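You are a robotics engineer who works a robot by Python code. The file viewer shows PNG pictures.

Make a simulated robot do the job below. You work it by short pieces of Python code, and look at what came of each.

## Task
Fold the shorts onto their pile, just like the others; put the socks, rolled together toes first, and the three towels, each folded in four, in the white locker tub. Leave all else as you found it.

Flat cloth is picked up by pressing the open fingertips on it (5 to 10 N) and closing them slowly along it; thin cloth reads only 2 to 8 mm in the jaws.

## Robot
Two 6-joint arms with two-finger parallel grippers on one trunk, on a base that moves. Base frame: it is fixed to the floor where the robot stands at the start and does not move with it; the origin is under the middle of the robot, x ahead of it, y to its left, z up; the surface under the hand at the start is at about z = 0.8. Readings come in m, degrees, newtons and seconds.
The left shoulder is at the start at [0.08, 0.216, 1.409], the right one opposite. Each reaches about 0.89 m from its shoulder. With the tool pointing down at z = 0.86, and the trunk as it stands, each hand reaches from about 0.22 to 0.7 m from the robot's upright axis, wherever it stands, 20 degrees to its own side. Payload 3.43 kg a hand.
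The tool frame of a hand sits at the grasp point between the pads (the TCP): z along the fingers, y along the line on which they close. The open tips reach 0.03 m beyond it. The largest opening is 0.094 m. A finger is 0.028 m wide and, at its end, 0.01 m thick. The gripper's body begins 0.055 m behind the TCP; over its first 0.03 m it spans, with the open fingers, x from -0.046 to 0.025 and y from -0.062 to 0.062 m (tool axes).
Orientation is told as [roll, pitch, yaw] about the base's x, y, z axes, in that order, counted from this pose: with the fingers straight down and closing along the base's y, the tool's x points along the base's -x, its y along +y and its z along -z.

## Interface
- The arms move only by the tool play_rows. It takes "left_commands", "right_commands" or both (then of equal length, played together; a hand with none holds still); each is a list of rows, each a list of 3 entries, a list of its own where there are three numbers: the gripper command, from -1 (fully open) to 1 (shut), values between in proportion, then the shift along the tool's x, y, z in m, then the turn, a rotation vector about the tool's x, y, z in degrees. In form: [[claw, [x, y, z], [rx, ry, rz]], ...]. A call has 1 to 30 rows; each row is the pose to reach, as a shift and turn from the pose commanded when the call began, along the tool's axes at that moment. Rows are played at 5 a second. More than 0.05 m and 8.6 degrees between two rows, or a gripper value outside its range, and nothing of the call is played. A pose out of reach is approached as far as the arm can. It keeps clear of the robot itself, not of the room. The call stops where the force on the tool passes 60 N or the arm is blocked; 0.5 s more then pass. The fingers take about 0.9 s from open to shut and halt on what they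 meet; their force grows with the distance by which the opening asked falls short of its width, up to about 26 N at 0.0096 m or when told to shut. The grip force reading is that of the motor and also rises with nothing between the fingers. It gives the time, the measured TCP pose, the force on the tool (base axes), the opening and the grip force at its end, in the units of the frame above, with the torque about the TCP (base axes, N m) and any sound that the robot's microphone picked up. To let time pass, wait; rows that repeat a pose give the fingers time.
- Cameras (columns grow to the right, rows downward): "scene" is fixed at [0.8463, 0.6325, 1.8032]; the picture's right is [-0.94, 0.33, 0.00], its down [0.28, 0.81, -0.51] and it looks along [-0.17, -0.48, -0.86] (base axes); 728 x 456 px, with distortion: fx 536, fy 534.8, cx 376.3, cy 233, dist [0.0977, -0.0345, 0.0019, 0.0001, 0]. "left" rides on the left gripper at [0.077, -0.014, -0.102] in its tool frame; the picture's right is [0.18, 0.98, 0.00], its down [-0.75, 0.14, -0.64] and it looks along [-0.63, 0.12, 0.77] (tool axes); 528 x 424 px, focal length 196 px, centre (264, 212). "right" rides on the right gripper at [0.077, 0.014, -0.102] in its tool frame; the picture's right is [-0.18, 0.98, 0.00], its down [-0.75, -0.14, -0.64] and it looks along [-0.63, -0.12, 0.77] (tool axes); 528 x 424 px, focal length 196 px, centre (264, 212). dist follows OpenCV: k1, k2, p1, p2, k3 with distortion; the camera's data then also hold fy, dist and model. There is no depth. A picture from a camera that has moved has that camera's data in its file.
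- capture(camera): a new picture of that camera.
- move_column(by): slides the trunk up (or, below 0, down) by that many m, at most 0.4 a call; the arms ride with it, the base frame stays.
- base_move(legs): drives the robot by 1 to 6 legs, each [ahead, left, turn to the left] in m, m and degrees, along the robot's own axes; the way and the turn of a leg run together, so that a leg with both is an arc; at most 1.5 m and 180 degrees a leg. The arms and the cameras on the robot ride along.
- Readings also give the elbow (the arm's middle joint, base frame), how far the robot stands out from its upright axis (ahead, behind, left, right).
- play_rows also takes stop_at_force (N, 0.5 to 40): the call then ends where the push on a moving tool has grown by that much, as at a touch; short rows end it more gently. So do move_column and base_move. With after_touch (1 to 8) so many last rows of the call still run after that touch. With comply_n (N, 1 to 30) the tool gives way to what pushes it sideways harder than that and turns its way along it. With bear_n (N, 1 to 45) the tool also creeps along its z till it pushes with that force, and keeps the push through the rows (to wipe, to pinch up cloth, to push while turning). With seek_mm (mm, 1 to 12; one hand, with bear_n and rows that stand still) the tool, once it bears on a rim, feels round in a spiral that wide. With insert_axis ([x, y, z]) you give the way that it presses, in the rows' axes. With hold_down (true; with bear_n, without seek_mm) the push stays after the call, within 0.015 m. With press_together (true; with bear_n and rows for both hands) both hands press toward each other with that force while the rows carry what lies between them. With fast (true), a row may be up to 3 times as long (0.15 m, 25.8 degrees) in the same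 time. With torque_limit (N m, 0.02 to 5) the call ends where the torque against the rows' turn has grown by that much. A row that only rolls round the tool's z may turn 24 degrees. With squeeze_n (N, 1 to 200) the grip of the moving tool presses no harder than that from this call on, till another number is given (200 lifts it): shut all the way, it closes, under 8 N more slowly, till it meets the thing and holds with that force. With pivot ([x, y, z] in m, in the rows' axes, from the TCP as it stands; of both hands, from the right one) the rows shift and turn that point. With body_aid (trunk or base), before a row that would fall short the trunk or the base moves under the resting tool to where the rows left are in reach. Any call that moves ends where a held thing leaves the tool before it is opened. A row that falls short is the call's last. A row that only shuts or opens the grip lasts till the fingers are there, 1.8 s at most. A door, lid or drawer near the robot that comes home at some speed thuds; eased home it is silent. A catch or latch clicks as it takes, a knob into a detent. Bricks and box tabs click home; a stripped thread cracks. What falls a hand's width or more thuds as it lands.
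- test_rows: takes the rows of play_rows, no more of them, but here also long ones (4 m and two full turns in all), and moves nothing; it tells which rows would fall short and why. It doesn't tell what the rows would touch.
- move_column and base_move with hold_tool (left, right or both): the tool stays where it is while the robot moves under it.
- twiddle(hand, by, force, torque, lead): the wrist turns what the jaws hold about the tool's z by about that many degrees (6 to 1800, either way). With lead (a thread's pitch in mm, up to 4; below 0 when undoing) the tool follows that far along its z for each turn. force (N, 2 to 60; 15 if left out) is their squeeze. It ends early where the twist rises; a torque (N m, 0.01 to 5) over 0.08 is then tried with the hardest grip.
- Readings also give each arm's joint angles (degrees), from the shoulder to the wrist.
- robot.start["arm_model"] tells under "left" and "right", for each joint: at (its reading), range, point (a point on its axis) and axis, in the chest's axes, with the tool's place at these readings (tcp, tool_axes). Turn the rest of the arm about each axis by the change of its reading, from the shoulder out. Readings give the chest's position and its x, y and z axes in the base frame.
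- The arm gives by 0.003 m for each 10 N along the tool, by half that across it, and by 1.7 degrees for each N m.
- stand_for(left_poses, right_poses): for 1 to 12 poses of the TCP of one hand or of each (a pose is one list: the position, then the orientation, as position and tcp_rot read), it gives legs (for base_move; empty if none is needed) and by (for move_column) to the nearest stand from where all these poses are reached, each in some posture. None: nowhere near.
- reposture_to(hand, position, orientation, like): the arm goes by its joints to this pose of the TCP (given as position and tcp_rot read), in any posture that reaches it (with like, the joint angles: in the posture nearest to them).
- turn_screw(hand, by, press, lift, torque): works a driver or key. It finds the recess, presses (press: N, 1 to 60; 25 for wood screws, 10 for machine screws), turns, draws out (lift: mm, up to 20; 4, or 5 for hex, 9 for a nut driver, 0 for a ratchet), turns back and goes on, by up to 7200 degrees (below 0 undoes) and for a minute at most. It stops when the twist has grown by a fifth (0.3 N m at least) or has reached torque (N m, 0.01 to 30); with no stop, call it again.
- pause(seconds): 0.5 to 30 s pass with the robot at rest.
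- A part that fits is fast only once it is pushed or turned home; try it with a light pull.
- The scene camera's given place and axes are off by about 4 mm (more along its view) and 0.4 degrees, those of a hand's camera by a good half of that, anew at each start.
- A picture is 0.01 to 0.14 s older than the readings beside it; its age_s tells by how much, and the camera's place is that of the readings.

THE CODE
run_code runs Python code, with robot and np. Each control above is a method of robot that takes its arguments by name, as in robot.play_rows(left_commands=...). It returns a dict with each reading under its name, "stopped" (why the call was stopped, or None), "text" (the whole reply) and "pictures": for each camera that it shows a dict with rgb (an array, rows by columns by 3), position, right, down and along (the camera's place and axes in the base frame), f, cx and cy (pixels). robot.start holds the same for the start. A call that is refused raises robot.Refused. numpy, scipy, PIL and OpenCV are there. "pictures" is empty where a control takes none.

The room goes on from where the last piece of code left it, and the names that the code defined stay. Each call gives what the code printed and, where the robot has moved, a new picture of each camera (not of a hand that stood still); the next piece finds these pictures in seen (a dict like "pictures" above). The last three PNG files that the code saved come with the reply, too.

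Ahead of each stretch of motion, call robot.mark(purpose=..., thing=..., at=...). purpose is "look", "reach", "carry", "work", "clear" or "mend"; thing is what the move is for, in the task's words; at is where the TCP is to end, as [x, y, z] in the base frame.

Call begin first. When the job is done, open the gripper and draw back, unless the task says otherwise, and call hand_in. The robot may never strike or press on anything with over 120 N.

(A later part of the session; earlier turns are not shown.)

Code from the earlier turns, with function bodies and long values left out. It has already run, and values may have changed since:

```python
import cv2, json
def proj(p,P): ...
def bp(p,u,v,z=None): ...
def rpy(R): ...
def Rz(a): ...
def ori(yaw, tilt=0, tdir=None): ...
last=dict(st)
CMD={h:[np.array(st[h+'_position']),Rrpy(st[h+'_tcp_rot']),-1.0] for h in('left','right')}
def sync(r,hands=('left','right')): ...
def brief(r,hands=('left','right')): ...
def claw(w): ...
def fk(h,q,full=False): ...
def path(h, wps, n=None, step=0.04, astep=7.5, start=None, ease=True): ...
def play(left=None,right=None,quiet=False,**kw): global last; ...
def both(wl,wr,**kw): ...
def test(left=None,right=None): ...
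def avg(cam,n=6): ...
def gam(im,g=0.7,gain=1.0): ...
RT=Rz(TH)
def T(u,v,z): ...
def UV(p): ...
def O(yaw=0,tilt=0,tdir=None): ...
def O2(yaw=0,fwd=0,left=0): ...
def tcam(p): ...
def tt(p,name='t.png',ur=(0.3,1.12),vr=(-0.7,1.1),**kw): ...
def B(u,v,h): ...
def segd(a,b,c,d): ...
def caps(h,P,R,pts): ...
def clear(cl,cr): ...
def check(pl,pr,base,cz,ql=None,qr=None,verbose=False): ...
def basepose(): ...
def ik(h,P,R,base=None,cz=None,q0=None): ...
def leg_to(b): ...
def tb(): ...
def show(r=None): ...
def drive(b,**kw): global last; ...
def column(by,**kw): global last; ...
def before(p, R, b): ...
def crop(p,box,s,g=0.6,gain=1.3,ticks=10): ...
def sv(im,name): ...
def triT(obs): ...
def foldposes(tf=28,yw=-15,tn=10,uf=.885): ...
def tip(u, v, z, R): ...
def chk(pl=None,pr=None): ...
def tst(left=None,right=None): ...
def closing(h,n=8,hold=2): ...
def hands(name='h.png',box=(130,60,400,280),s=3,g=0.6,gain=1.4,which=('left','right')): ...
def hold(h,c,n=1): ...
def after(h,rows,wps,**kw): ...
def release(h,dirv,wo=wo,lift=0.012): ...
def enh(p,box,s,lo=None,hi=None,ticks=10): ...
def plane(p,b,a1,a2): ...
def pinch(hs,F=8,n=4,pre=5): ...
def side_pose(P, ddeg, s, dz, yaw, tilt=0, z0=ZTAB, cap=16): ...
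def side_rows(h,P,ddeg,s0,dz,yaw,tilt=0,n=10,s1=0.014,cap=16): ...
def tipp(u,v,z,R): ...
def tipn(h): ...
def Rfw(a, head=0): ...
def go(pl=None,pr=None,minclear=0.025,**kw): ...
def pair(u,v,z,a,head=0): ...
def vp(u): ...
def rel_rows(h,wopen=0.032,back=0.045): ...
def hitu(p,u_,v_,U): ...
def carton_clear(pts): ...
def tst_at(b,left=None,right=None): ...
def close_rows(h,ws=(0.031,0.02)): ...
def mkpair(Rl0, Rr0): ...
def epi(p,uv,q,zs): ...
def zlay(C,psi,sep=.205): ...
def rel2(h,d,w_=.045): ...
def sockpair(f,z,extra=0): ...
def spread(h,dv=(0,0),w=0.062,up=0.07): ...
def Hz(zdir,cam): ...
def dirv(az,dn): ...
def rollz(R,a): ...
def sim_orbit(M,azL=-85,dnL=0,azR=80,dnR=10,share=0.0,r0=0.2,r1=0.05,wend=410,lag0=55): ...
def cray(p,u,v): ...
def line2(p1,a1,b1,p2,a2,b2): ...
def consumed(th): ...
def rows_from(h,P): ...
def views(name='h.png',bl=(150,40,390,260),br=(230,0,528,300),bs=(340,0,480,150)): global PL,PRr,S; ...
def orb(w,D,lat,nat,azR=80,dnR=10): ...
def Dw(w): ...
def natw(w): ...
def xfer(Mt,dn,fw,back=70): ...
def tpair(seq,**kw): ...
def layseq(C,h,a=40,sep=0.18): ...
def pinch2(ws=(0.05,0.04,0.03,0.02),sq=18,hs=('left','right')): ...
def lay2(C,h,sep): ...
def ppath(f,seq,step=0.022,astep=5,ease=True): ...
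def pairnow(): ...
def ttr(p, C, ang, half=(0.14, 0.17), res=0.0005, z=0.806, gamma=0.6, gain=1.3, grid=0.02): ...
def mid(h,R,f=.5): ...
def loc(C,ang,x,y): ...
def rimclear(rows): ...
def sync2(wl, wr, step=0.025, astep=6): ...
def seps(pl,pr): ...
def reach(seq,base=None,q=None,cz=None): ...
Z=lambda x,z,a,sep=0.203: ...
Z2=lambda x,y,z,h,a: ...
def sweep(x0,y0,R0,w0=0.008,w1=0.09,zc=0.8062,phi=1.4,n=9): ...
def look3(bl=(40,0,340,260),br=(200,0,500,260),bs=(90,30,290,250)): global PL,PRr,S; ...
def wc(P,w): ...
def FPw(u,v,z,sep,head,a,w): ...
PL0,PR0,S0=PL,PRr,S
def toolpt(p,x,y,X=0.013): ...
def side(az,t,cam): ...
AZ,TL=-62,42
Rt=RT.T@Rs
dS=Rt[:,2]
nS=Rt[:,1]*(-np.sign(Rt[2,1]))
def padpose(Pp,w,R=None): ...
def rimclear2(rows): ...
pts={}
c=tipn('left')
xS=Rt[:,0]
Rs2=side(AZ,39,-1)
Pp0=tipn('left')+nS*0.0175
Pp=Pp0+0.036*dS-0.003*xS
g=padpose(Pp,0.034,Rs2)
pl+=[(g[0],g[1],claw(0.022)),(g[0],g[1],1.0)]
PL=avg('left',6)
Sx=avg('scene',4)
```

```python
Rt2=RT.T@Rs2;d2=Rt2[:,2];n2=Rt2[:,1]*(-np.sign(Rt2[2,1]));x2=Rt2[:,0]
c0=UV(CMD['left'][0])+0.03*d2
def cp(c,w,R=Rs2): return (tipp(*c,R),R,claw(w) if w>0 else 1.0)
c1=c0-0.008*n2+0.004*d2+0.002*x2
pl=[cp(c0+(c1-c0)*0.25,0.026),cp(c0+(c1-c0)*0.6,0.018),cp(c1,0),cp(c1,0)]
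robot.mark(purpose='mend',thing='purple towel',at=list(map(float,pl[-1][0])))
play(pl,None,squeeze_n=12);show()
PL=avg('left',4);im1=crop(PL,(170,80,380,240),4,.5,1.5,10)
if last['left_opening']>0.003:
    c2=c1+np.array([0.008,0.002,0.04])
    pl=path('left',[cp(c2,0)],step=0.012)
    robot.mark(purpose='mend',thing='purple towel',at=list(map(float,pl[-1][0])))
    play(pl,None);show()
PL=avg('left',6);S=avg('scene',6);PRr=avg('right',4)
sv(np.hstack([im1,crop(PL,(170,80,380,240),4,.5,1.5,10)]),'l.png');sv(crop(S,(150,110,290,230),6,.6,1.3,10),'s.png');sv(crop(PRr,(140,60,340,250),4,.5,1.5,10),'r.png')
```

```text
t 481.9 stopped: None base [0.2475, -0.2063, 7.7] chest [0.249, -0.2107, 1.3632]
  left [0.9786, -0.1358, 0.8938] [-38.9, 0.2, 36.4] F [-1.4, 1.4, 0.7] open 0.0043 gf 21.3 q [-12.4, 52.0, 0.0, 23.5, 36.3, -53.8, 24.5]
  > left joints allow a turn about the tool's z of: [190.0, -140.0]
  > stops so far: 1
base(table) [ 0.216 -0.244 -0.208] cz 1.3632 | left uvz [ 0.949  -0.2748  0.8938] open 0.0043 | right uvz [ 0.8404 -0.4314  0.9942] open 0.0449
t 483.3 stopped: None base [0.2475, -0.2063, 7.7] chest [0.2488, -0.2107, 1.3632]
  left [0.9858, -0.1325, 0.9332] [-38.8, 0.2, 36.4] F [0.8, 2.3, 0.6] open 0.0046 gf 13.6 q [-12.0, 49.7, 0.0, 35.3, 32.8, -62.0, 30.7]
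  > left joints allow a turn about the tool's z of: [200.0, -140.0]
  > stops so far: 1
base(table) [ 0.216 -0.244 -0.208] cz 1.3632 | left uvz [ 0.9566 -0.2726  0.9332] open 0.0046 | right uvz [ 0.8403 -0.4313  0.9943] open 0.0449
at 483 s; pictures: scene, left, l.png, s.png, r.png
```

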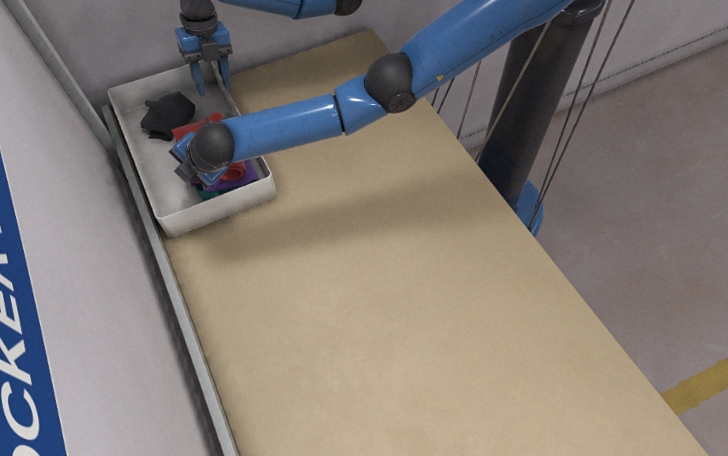

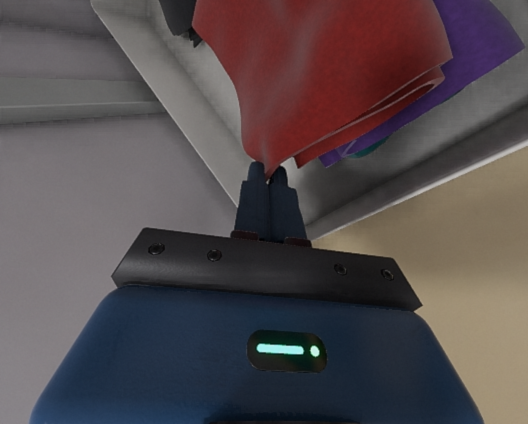

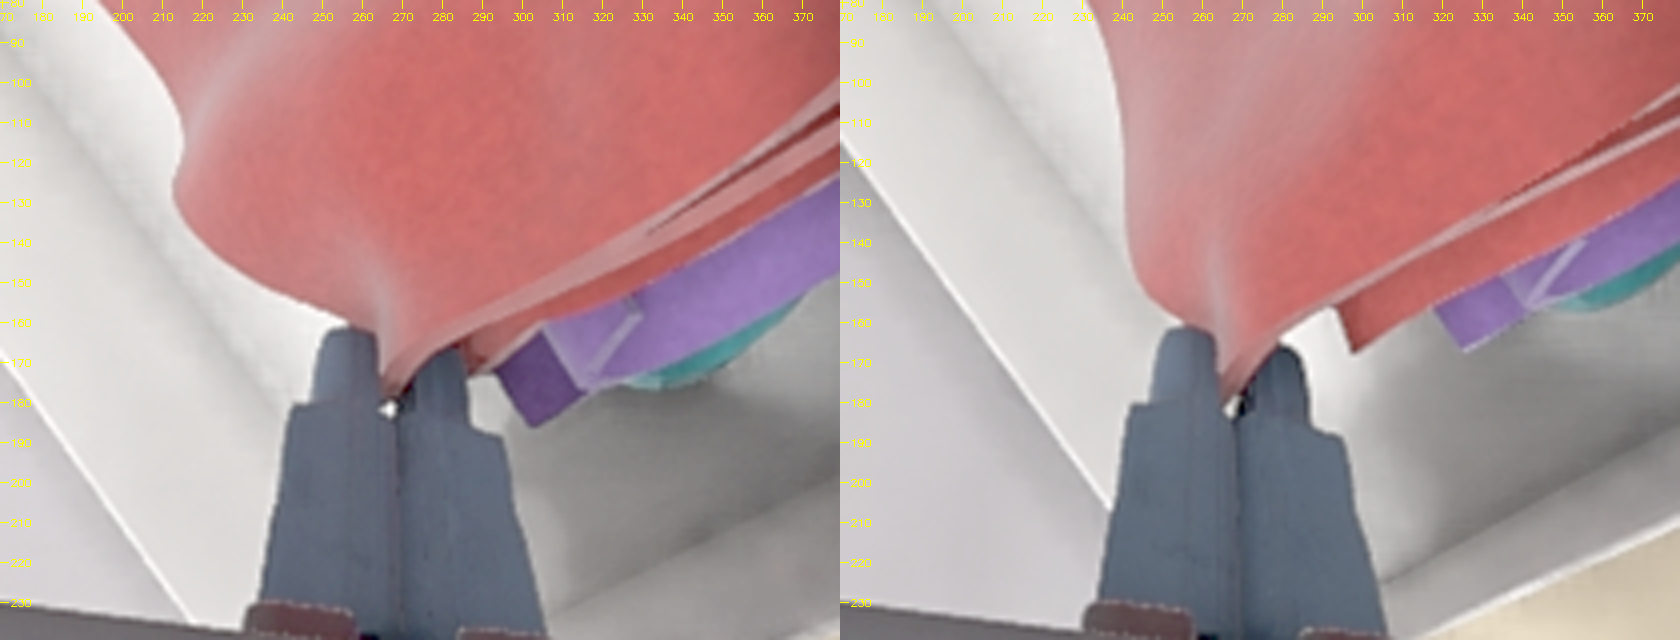

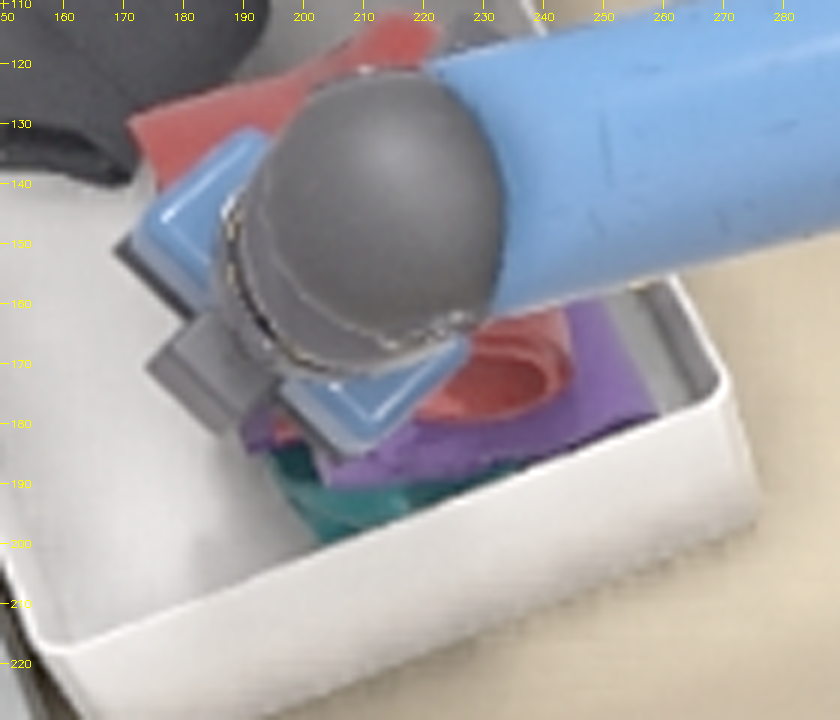

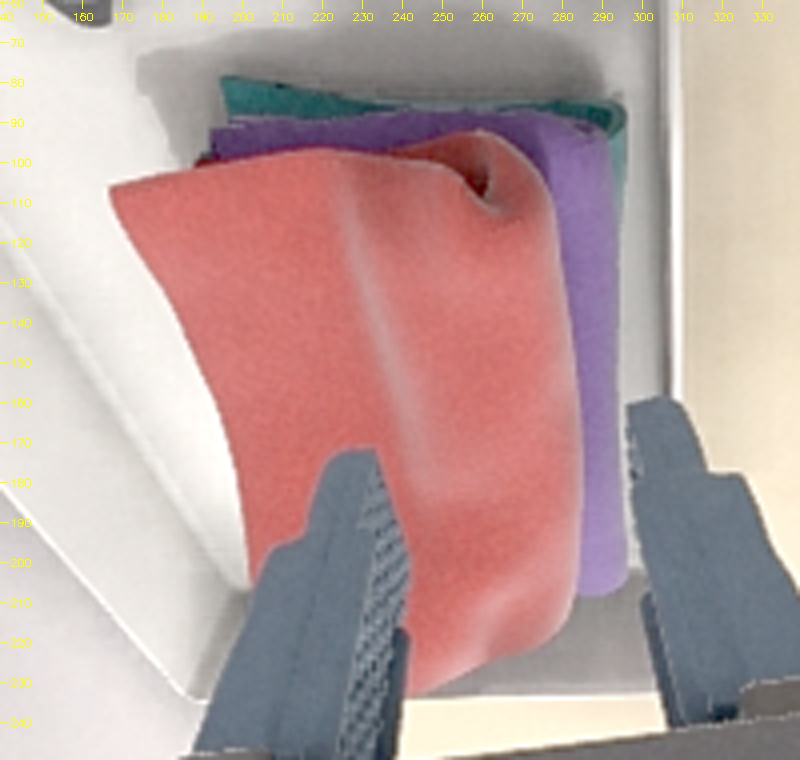

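```python
PL=avg('left',12);S=avg('scene',12)
sv(crop(PL,(280,110,400,185),11,.5,1.5,10),'l.png');sv(crop(S,(180,155,265,205),14,.6,1.4,10),'s.png');sv(crop(PL,(170,0,528,200),3.5,.5,1.5,20),'r.png')
```

```text
at 483 s; pictures: l.png, s.png, r.png
```

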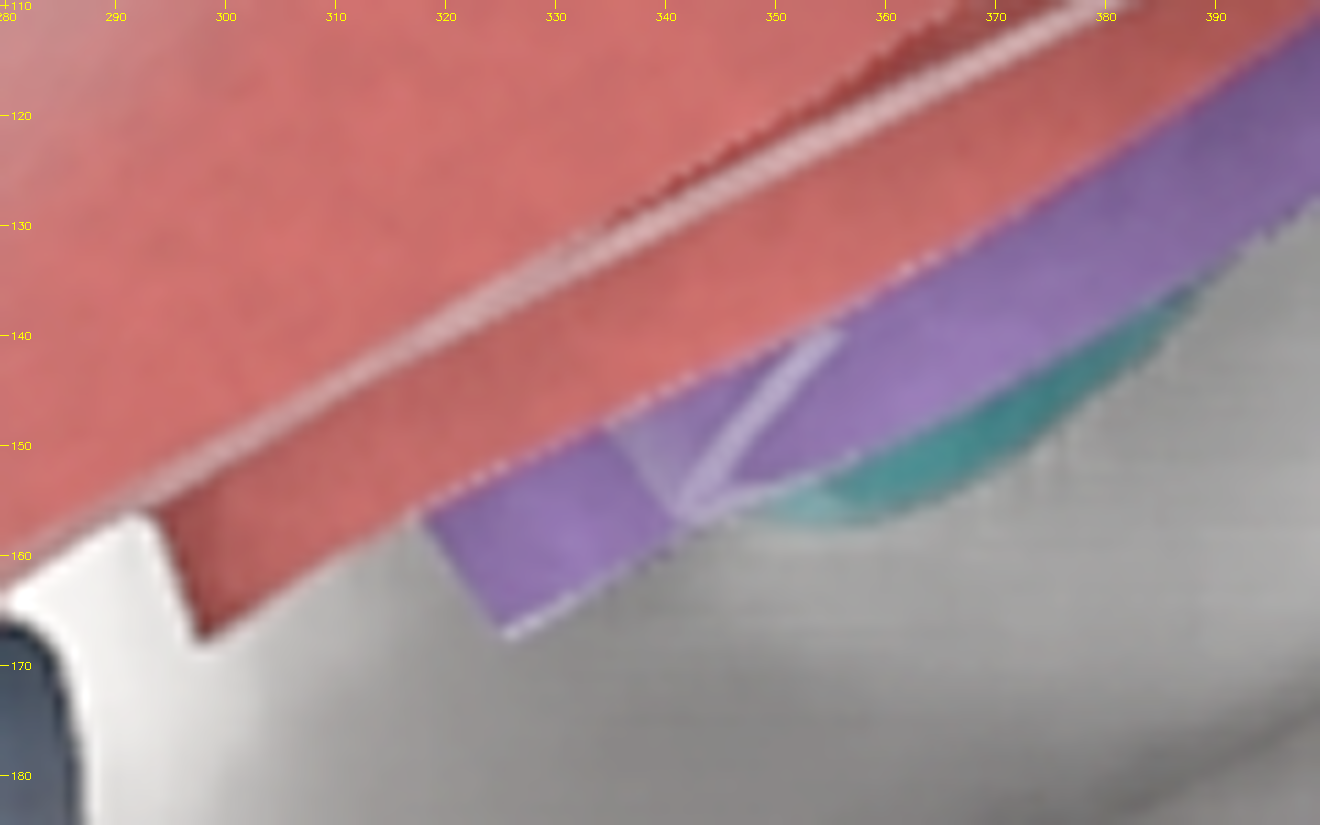

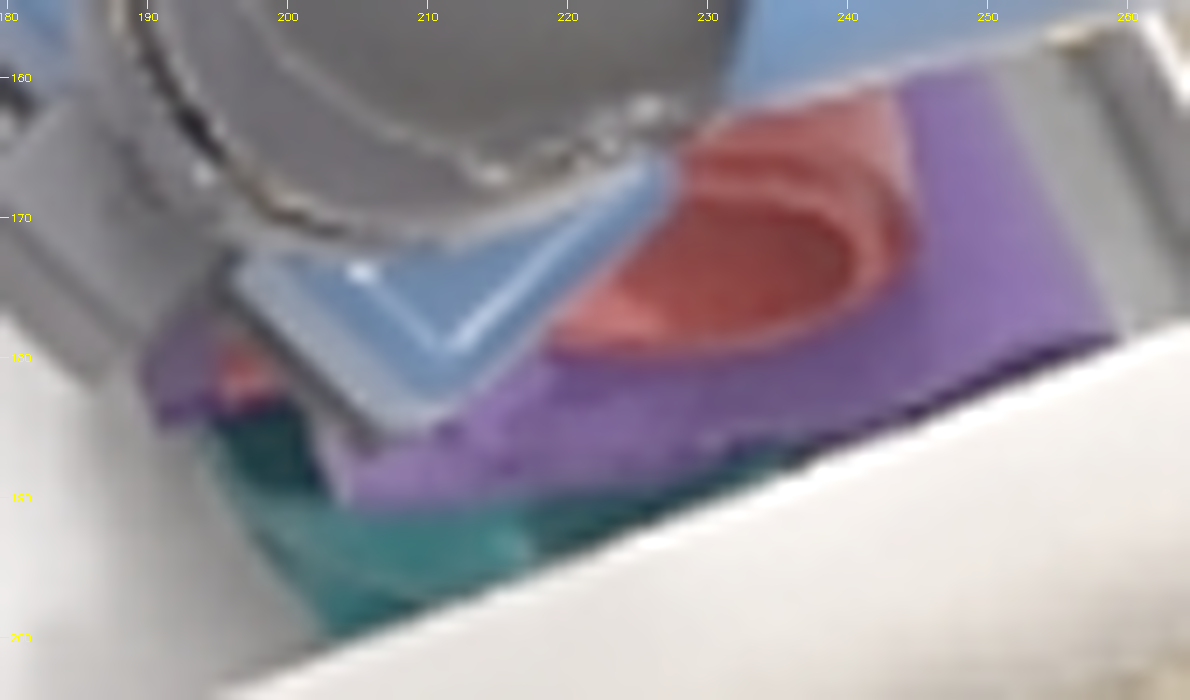

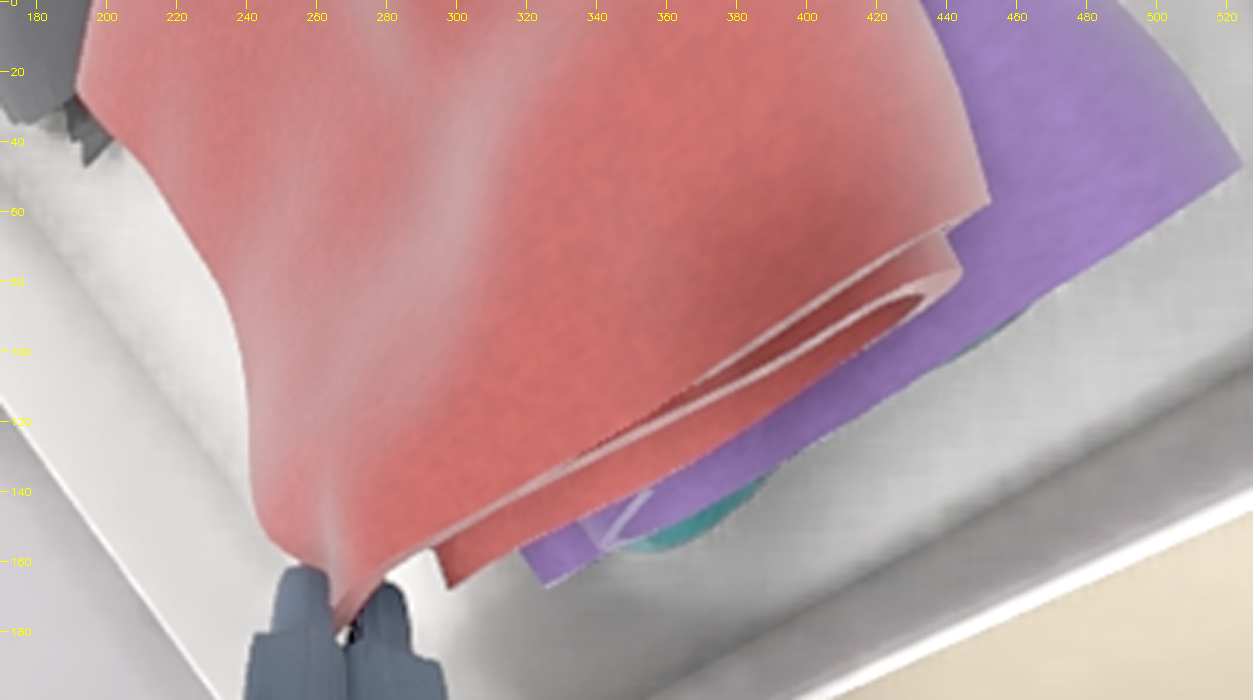

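```python
for n,a,b in [('roll',(341.5,157),(212.5,187.5)),('tip',(356,139),(219,180)),('2nd corner',(326,167.5),(204,191)),('red bottom corner',(298,168),(195.5,184)),('red fold inner',(433,84),(240.5,174)),('purple fold',(524,47),(259,179))]:
    print(n,triT([(PL,*a),(S,*b)]))
print(UV(PL['position']),tipn('left'))
for px in [(341.5,157),(356,139),(335,148),(298,168),(319,156),(354,139),(380,123)]:
    print(px,[UV(bp(PL,*px,z)).round(4)[:2] for z in(0.858,0.868,0.878,0.888)])
```

```text
roll (array([ 0.9296, -0.2678,  0.8524]), [0.0037, 0.0037])
tip (array([ 0.9104, -0.2718,  0.862 ]), [0.003, 0.003])
2nd corner (array([ 0.9479, -0.2691,  0.8497]), [0.003, 0.003])
red bottom corner (array([ 0.9583, -0.2819,  0.8683]), [0.0048, 0.0048])
red fold inner (array([ 0.8635, -0.2701,  0.8554]), [0.0026, 0.0026])
purple fold (array([ 0.83  , -0.2573,  0.8311]), [0.0022, 0.0022])
[ 0.8649508  -0.26273298  1.0228    ] [ 0.9654 -0.2892  0.9098]
(341.5, 157) [array([ 0.9309, -0.2692]), array([ 0.9269, -0.2688]), array([ 0.9229, -0.2684]), array([ 0.9189, -0.268 ])]
(356, 139) [array([ 0.9145, -0.2732]), array([ 0.9115, -0.2726]), array([ 0.9085, -0.272 ]), array([ 0.9055, -0.2713])]
(335, 148) [array([ 0.9307, -0.2783]), array([ 0.9267, -0.2773]), array([ 0.9227, -0.2764]), array([ 0.9187, -0.2754])]
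(298, 168) [array([ 0.9695, -0.2865]), array([ 0.9631, -0.285 ]), array([ 0.9568, -0.2836]), array([ 0.9504, -0.2821])]
(319, 156) [array([ 0.9455, -0.2819]), array([ 0.9406, -0.2807]), array([ 0.9357, -0.2796]), array([ 0.9309, -0.2784])]
(354, 139) [array([ 0.9155, -0.2742]), array([ 0.9125, -0.2735]), array([ 0.9094, -0.2728]), array([ 0.9063, -0.2721])]
(380, 123) [array([ 0.8968, -0.2715]), array([ 0.8948, -0.271 ]), array([ 0.8929, -0.2704]), array([ 0.891 , -0.2699])]
at 483 s; pictures: none, as the robot has not moved
```

```python
AZ=-64;Rs3=side(AZ,50,-1);Rt3=RT.T@Rs3;d3=Rt3[:,2];n3=Rt3[:,1]*(-np.sign(Rt3[2,1]));x3=Rt3[:,0]
Rm=side(-63,45,-1)
cA=np.array([0.966,-0.292,0.879])
pl=path('left',[cp(cA,0,Rm)],step=0.012)
E=np.array([0.950,-0.2795,0.863])
pre=padpose(E-0.02*d3,0.046,Rs3);g=padpose(E+0.018*d3,0.046,Rs3)
pl+=[cp(cA,0.014,Rm),cp(cA-0.003*d3+[0,0,.002],0.024,Rm)]
pl=after('left',pl,[pre],step=0.01)
print(len(pl),rimclear2(pl),rimclear2([g]),ik('left',g[0],g[1],None,None,last['left_joint angles'])[:2])
robot.mark(purpose='mend',thing='purple towel',at=list(map(float,pl[-1][0])))
if rimclear2(pl).min()>0.003: go(pl,None)
PL1=PL;PL=avg('left',8);S=avg('scene',6)
sv(crop(PL,(170,60,400,240),5.5,.5,1.5,10),'l.png')
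```

```text
8 [0.04  0.027 0.016 0.016 0.017 0.013 0.007 0.004] [0.] (array([-11. ,  54.2,   0. ,  12.5,  56.1, -46.4,   4.4]), 4.7)
rows 8 ik err L/R 0.0 0.0 min clear 0.123 at 0
t 486.5 stopped: None base [0.2475, -0.2063, 7.7] chest [0.2486, -0.2106, 1.3632]
  left [0.9662, -0.1201, 0.9127] [-50.1, -0.1, 34.5] F [0.7, 2.6, -2.0] open 0.0461 gf 0.1 q [-8.5, 41.5, 0.0, 42.1, 46.9, -59.4, 18.9]
  > left joints allow a turn about the tool's z of: [190.0, -150.0]
  > stops so far: 1
base(table) [ 0.216 -0.244 -0.208] cz 1.3632 | left uvz [ 0.939  -0.2575  0.9127] open 0.0461 | right uvz [ 0.8402 -0.4313  0.9944] open 0.0449
at 487 s; pictures: scene, left, l.png
```

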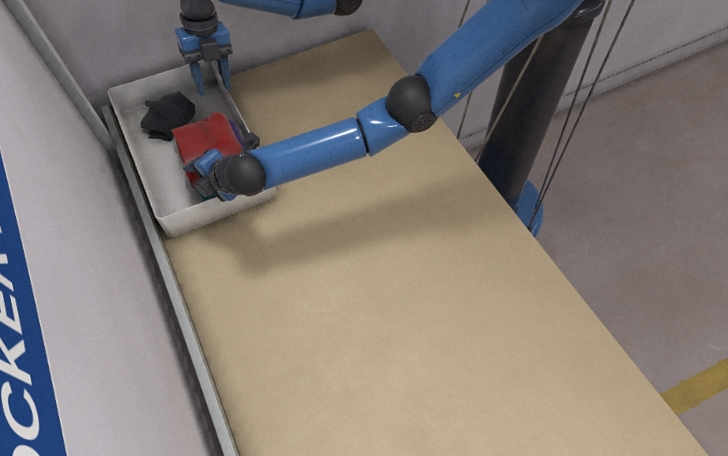

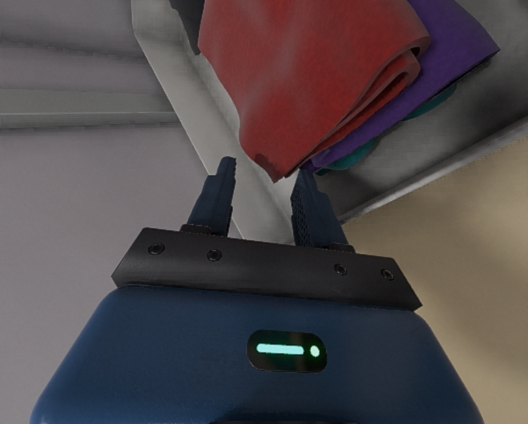

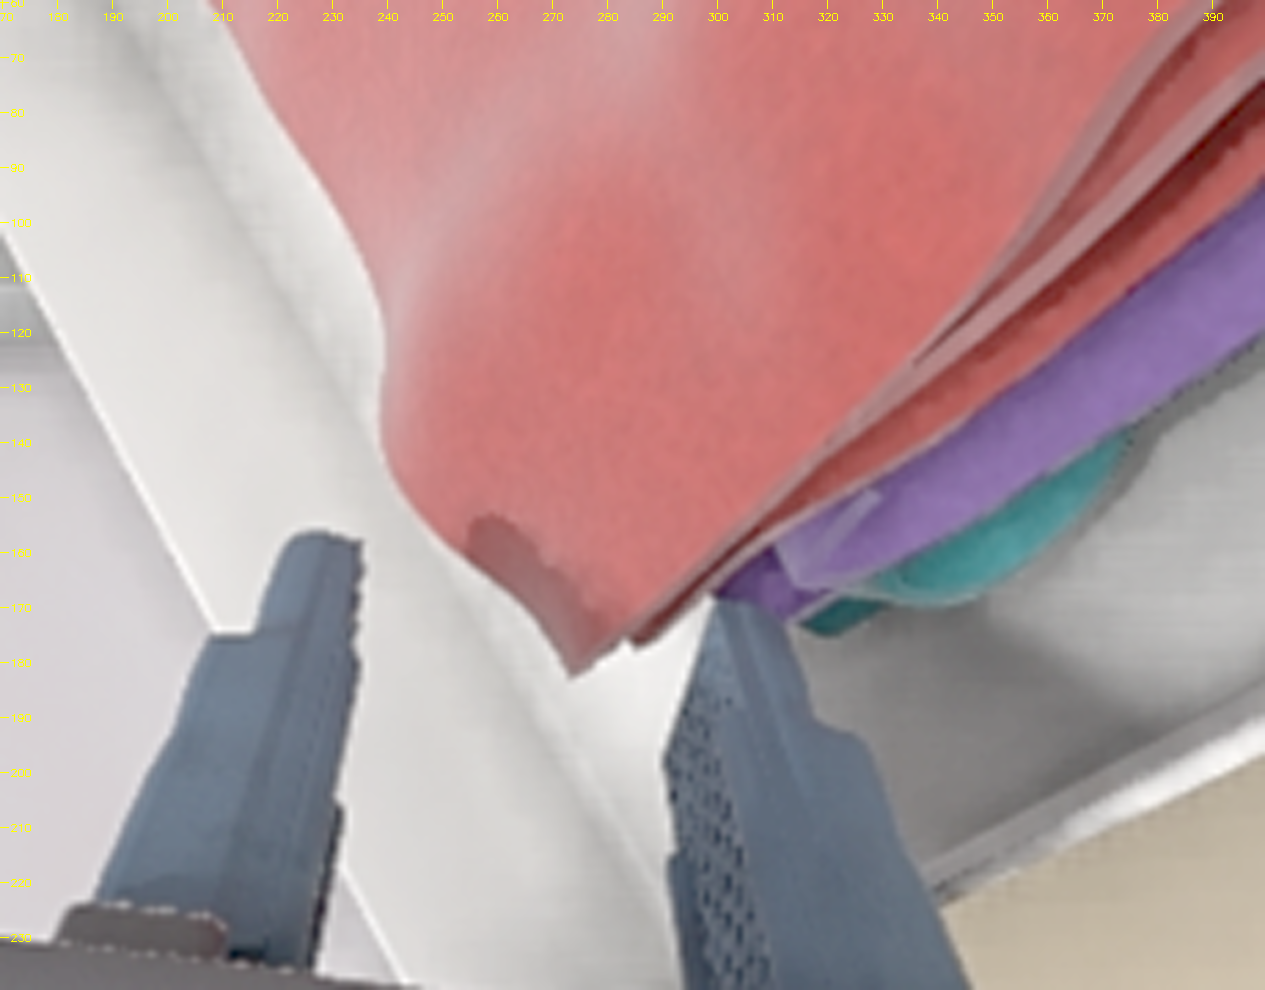

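```python
print(UV(PL['position']))
for px in [(273.5,183),(286,177),(300,166),(312,157),(340,137),(315,165.5),(329,149.5)]:
    print(px,[UV(bp(PL,*px,z)).round(4)[:2] for z in(0.858,0.866,0.872,0.878)])
print(triT([(PL,315,165.5),(PL1,341.5,157)]),triT([(PL,329,149.5),(PL1,356,139)]))
print('rim',[UV(bp(PL,x,y,0.881)).round(4) for x,y in[(342,222),(399,184),(345,227),(399,196)]])
for az,t in[(-64,50),(-60,48),(-60,46),(-56,48),(-56,46),(-56,44),(-52,48)]:
    R_=side(az,t,-1);d_=(RT.T@R_)[:,2]
    g=padpose(np.array([0.95,-0.2795,0.864])+0.015*d_,0.046,R_);print(az,t,rimclear2([g]),ik('left',g[0],g[1],None,None,last['left_joint angles'])[:2])
sv(crop(avg('right',6),(140,60,340,250),4,.5,1.5,10),'r.png')
```

```text
[ 0.8400866  -0.23002669  0.9892    ]
(273.5, 183) [array([ 0.9809, -0.2863]), array([ 0.9723, -0.2829]), array([ 0.9658, -0.2803]), array([ 0.9594, -0.2777])]
(286, 177) [array([ 0.9621, -0.281 ]), array([ 0.9547, -0.2779]), array([ 0.9491, -0.2755]), array([ 0.9435, -0.2732])]
(300, 166) [array([ 0.942 , -0.2786]), array([ 0.9358, -0.2757]), array([ 0.9312, -0.2734]), array([ 0.9265, -0.2712])]
(312, 157) [array([ 0.9277, -0.2767]), array([ 0.9224, -0.2738]), array([ 0.9184, -0.2717]), array([ 0.9143, -0.2696])]
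(340, 137) [array([ 0.9014, -0.2726]), array([ 0.8976, -0.27  ]), array([ 0.8948, -0.268 ]), array([ 0.892 , -0.2661])]
(315, 165.5) [array([ 0.9296, -0.2699]), array([ 0.9242, -0.2675]), array([ 0.9201, -0.2656]), array([ 0.916 , -0.2638])]
(329, 149.5) [array([ 0.9127, -0.2715]), array([ 0.9083, -0.269 ]), array([ 0.905 , -0.2671]), array([ 0.9017, -0.2652])]
(array([ 0.9306, -0.2697,  0.8573]), [0.0007, 0.0007]) (array([ 0.9165, -0.2737,  0.8511]), [0.0, 0.0])
rim [array([ 0.92  , -0.2231,  0.881 ]), array([ 0.8807, -0.2272,  0.881 ]), array([ 0.9201, -0.2195,  0.881 ]), array([ 0.8838, -0.2221,  0.881 ])]
-64 50 [0.] (array([-10.8,  54.4,   0. ,  12.5,  56.1, -47.1,   4.4]), 2.7)
-60 48 [0.] (array([-11.7,  49.4,   0. ,  23.8,  48.1, -48. ,  16.7]), 0.0)
-60 46 [0.003] (array([-12.1,  50.7,   0. ,  22.1,  45.6, -48.1,  18.4]), 0.0)
-56 48 [0.] (array([-12.4,  45.3,   0. ,  31.9,  43.8, -47.5,  24.8]), 0.0)
-56 46 [0.003] (array([-12.8,  46.4,   0. ,  30.7,  41.2, -48.1,  26.7]), 0.0)
-56 44 [0.005] (array([-13.2,  47.7,   0. ,  29. ,  38.9, -48.5,  28.4]), 0.0)
-52 48 [0.] (array([-13.2,  42.6,   0. ,  37.1,  39.9, -46.3,  31.9]), 0.0)
at 487 s; pictures: r.png
```

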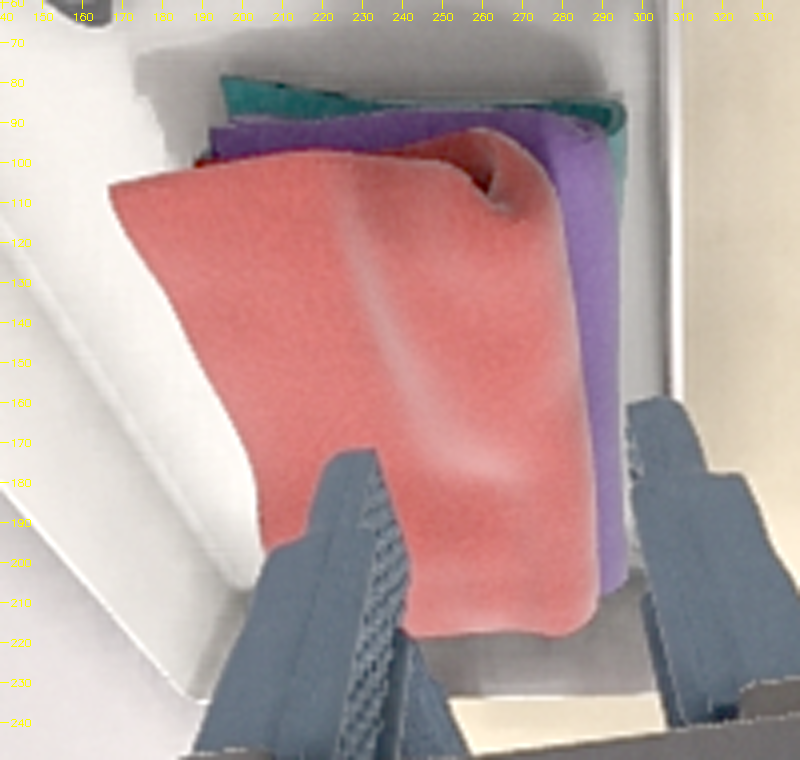

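```python
for az,t in[(-60,44),(-60,43),(-60,42),(-60,40)]:
    R_=side(az,t,-1);d_=(RT.T@R_)[:,2]
    E=np.array([0.947,-0.2725,0.864])
    print(t,rimclear2([padpose(E+k*d_,0.046,R_) for k in(-0.01,0,0.016)]))
Rs3=side(-60,42,-1);Rt3=RT.T@Rs3;d3=Rt3[:,2];n3=Rt3[:,1]*(-np.sign(Rt3[2,1]));x3=Rt3[:,0]
Pp=E+0.016*d3
pl=path('left',[padpose(E-0.008*d3,0.046,Rs3),padpose(Pp,0.046,Rs3)],step=0.01,astep=4)
print(rimclear2(pl))
robot.mark(purpose='mend',thing='purple towel',at=list(map(float,pl[-1][0])))
if rimclear2(pl).min()>=0.001: go(pl,None)
PL2=PL;PL=avg('left',8)
sv(crop(PL,(170,80,400,240),5.5,.5,1.5,10),'l.png')
```

```text
44 [0.004 0.004 0.004]
43 [0.005 0.005 0.005]
42 [0.006 0.006 0.006]
40 [0.007 0.007 0.007]
[0.004 0.005 0.006 0.006 0.006]
rows 5 ik err L/R 0.0 0.0 min clear 0.12 at 4
t 488.0 stopped: None base [0.2475, -0.2063, 7.7] chest [0.2489, -0.2108, 1.3632]
  left [0.9805, -0.1391, 0.8899] [-42.1, 0.1, 38.4] F [0.2, 1.6, 1.7] open 0.0461 gf 0.2 q [-12.4, 50.1, 0.0, 25.1, 39.4, -51.1, 24.0]
  > left joints allow a turn about the tool's z of: [190.0, -160.0]
  > stops so far: 1
base(table) [ 0.216 -0.244 -0.203] cz 1.3632 | left uvz [ 0.9504 -0.2784  0.8899] open 0.0461 | right uvz [ 0.8403 -0.4314  0.9942] open 0.0449
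at 488 s; pictures: scene, left, l.png
```

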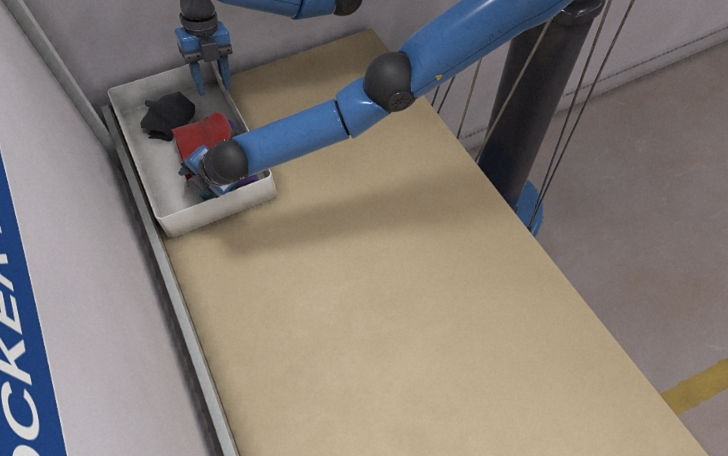

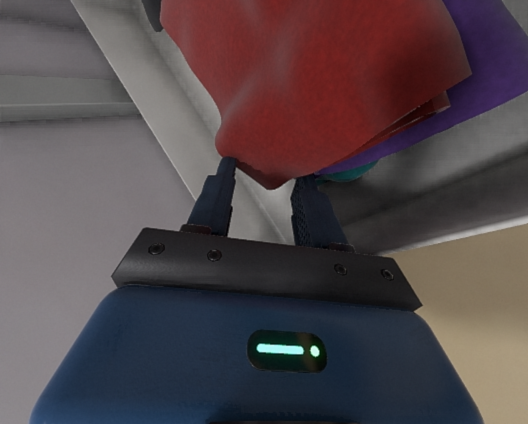

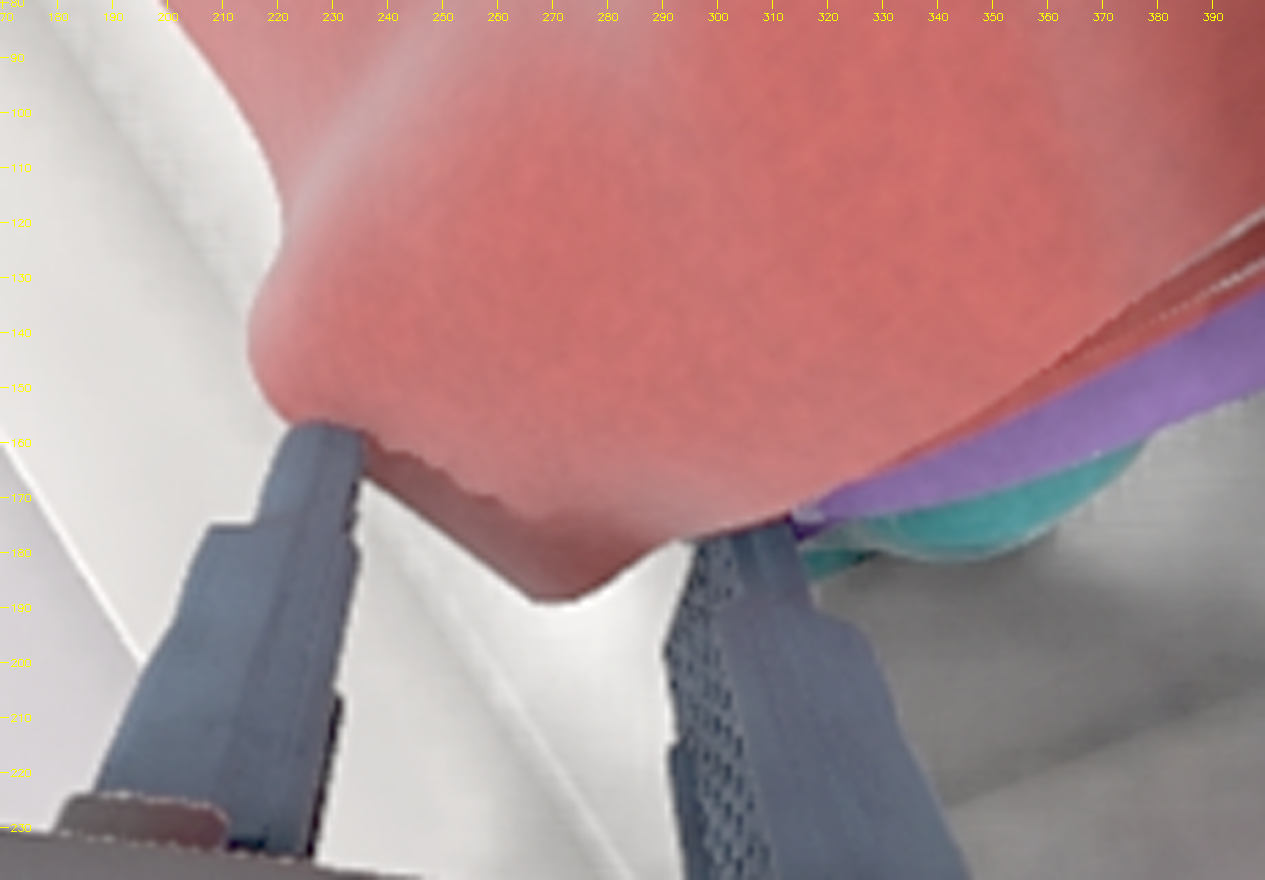

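```python
im=crop(PL,(240,140,350,205),11,.45,1.6,10)
for z in(0.858,0.862,0.866,0.87,0.874):
    for px in[(286,177),(300,166),(312,157),(340,137)]:
        P_=bp(PL2,*px,z);x,y=proj(PL,P_);cv2.circle(im,(int((x-240+.5)*11),int((y-140+.5)*11)),4,(0,int(255*(z-0.858)/0.016),255),-1)
sv(im,'l.png')
```

```text
at 488 s; pictures: l.png
```

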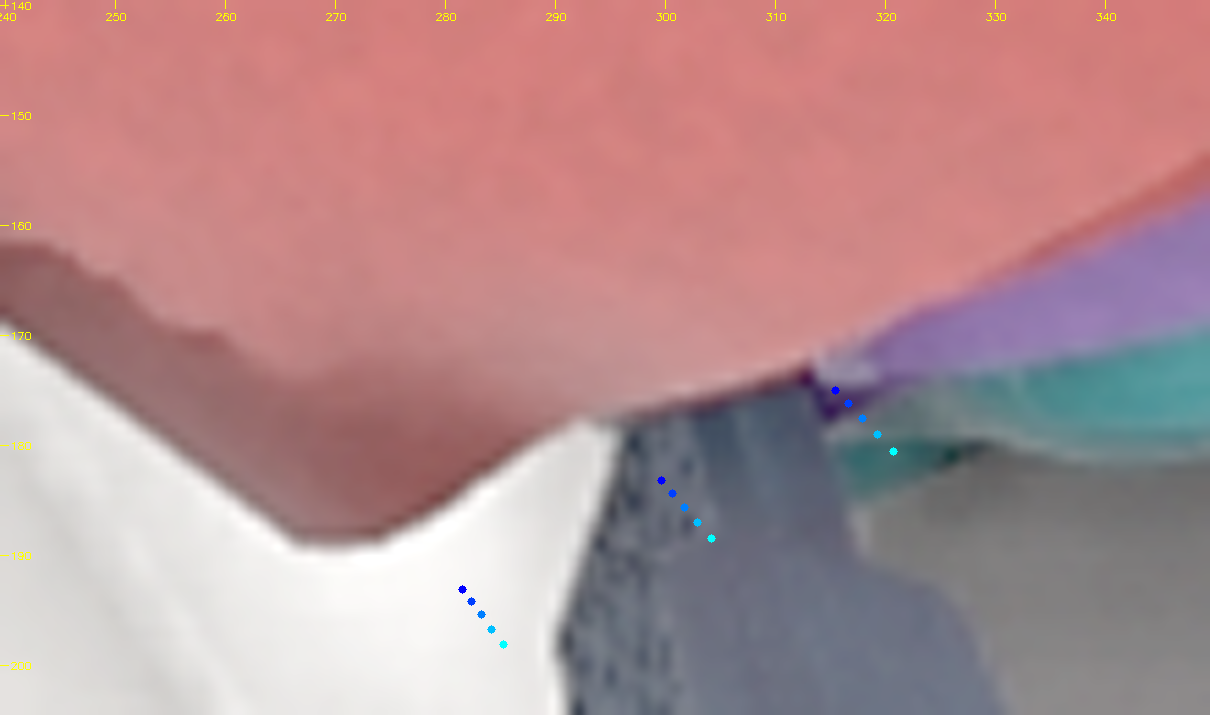

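```python
P1=Pp+np.array([0.001,-0.004,0.011])
pl=[padpose(Pp+(P1-Pp)*0.2,0.036,Rs3),padpose(Pp+(P1-Pp)*0.45,0.027,Rs3),padpose(Pp+(P1-Pp)*0.7,0.018,Rs3)]
e=padpose(P1,0.008,Rs3);pl+=[(e[0],e[1],1.0)]*2
print(rimclear2(pl))
robot.mark(purpose='mend',thing='purple towel',at=list(map(float,pl[-1][0])))
play(pl,None,squeeze_n=12);show()
PL=avg('left',8)
sv(crop(PL,(170,80,400,240),5.5,.5,1.5,10),'l.png')
```

```text
[0.006 0.007 0.008 0.009 0.009]
t 489.7 stopped: None base [0.2475, -0.2063, 7.7] chest [0.2488, -0.2106, 1.3632]
  left [0.9739, -0.1318, 0.8877] [-41.9, 0.2, 38.3] F [-0.3, 1.2, 0.1] open 0.018 gf 0.3 q [-11.7, 46.9, 0.0, 31.2, 38.0, -53.9, 25.8]
  > left joints allow a turn about the tool's z of: [190.0, -140.0]
  > stops so far: 1
base(table) [ 0.216 -0.244 -0.208] cz 1.3632 | left uvz [ 0.9449 -0.2702  0.8877] open 0.018 | right uvz [ 0.8403 -0.4313  0.9943] open 0.0449
at 491 s; pictures: scene, left, l.png
```

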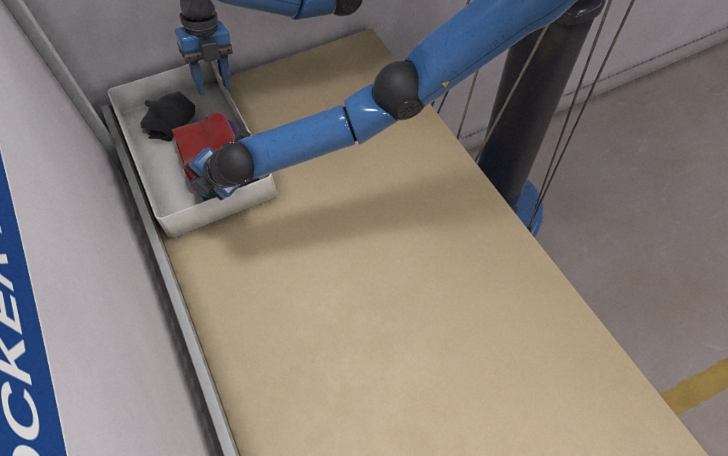

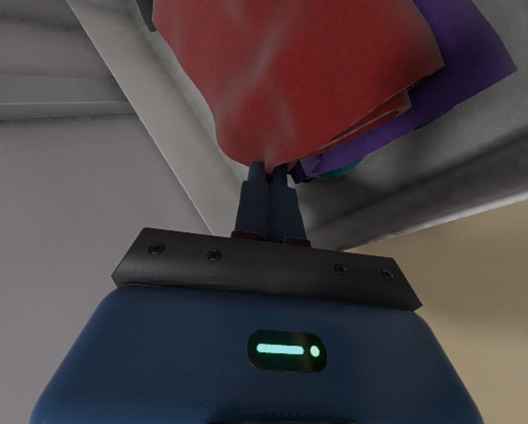

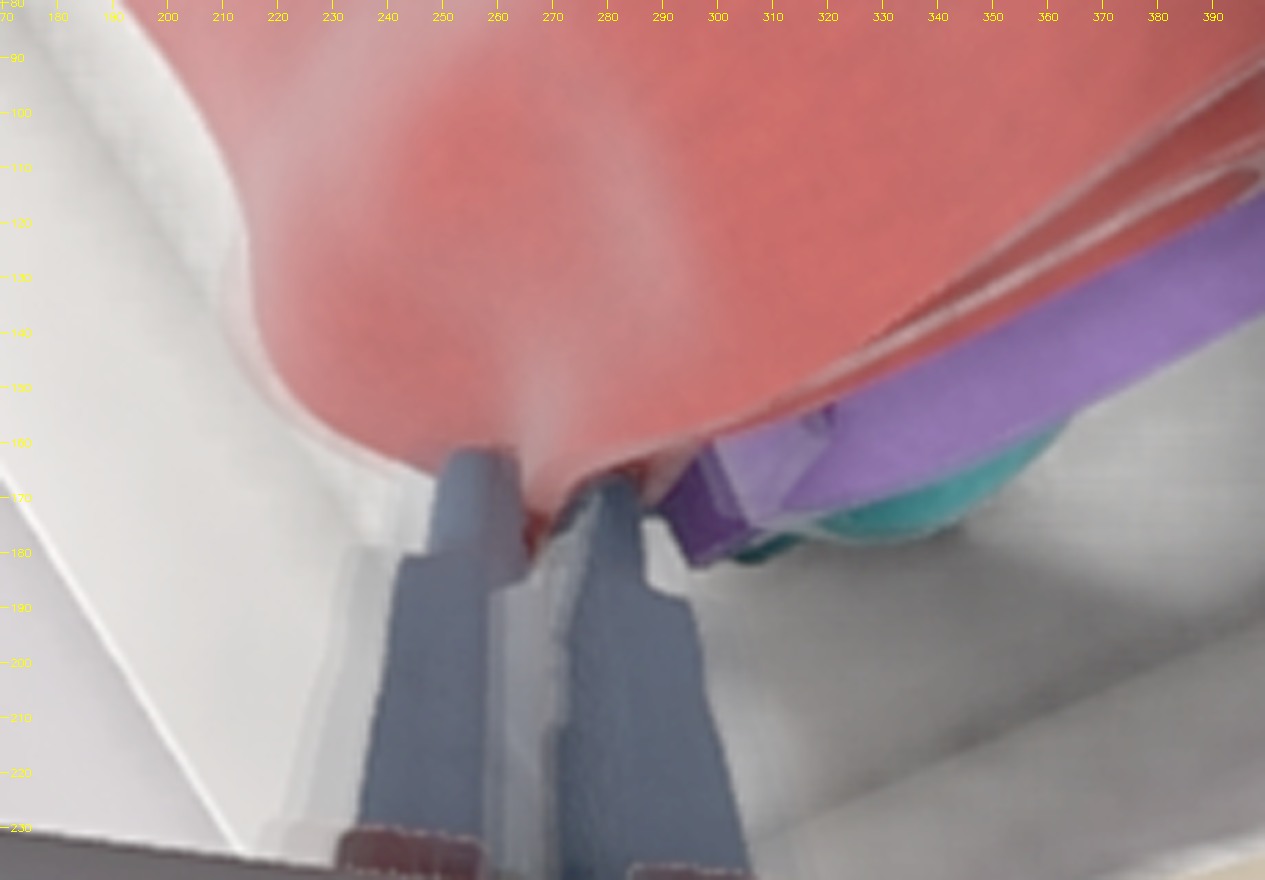

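```python
r_=robot.capture(camera='left');print(r_['left_opening'],r_['left_grasp_force'])
PL=avg('left',10)
sv(crop(PL,(230,120,370,205),9,.45,1.6,10),'l.png');print(tipn('left'))
```

```text
Traceback (most recent call last):
  File "code205", line 1, in <module>
    r_=robot.capture(camera='left');print(r_['left_opening'],r_['left_grasp_force'])
                                          ~~^^^^^^^^^^^^^^^^
KeyError: 'left_opening'
at 491 s; pictures: none, as the robot has not moved
```

```python
r_=robot.pause(seconds=0.5);last=r_;print(r_['left_opening'],r_['left_grasp_force'])
PL=avg('left',10)
sv(crop(PL,(230,120,370,205),9,.45,1.6,10),'l.png');print(tipn('left'))
```

```text
0.0044 13.9
[ 0.9543 -0.2875  0.8664]
at 491 s; pictures: scene, l.png
```

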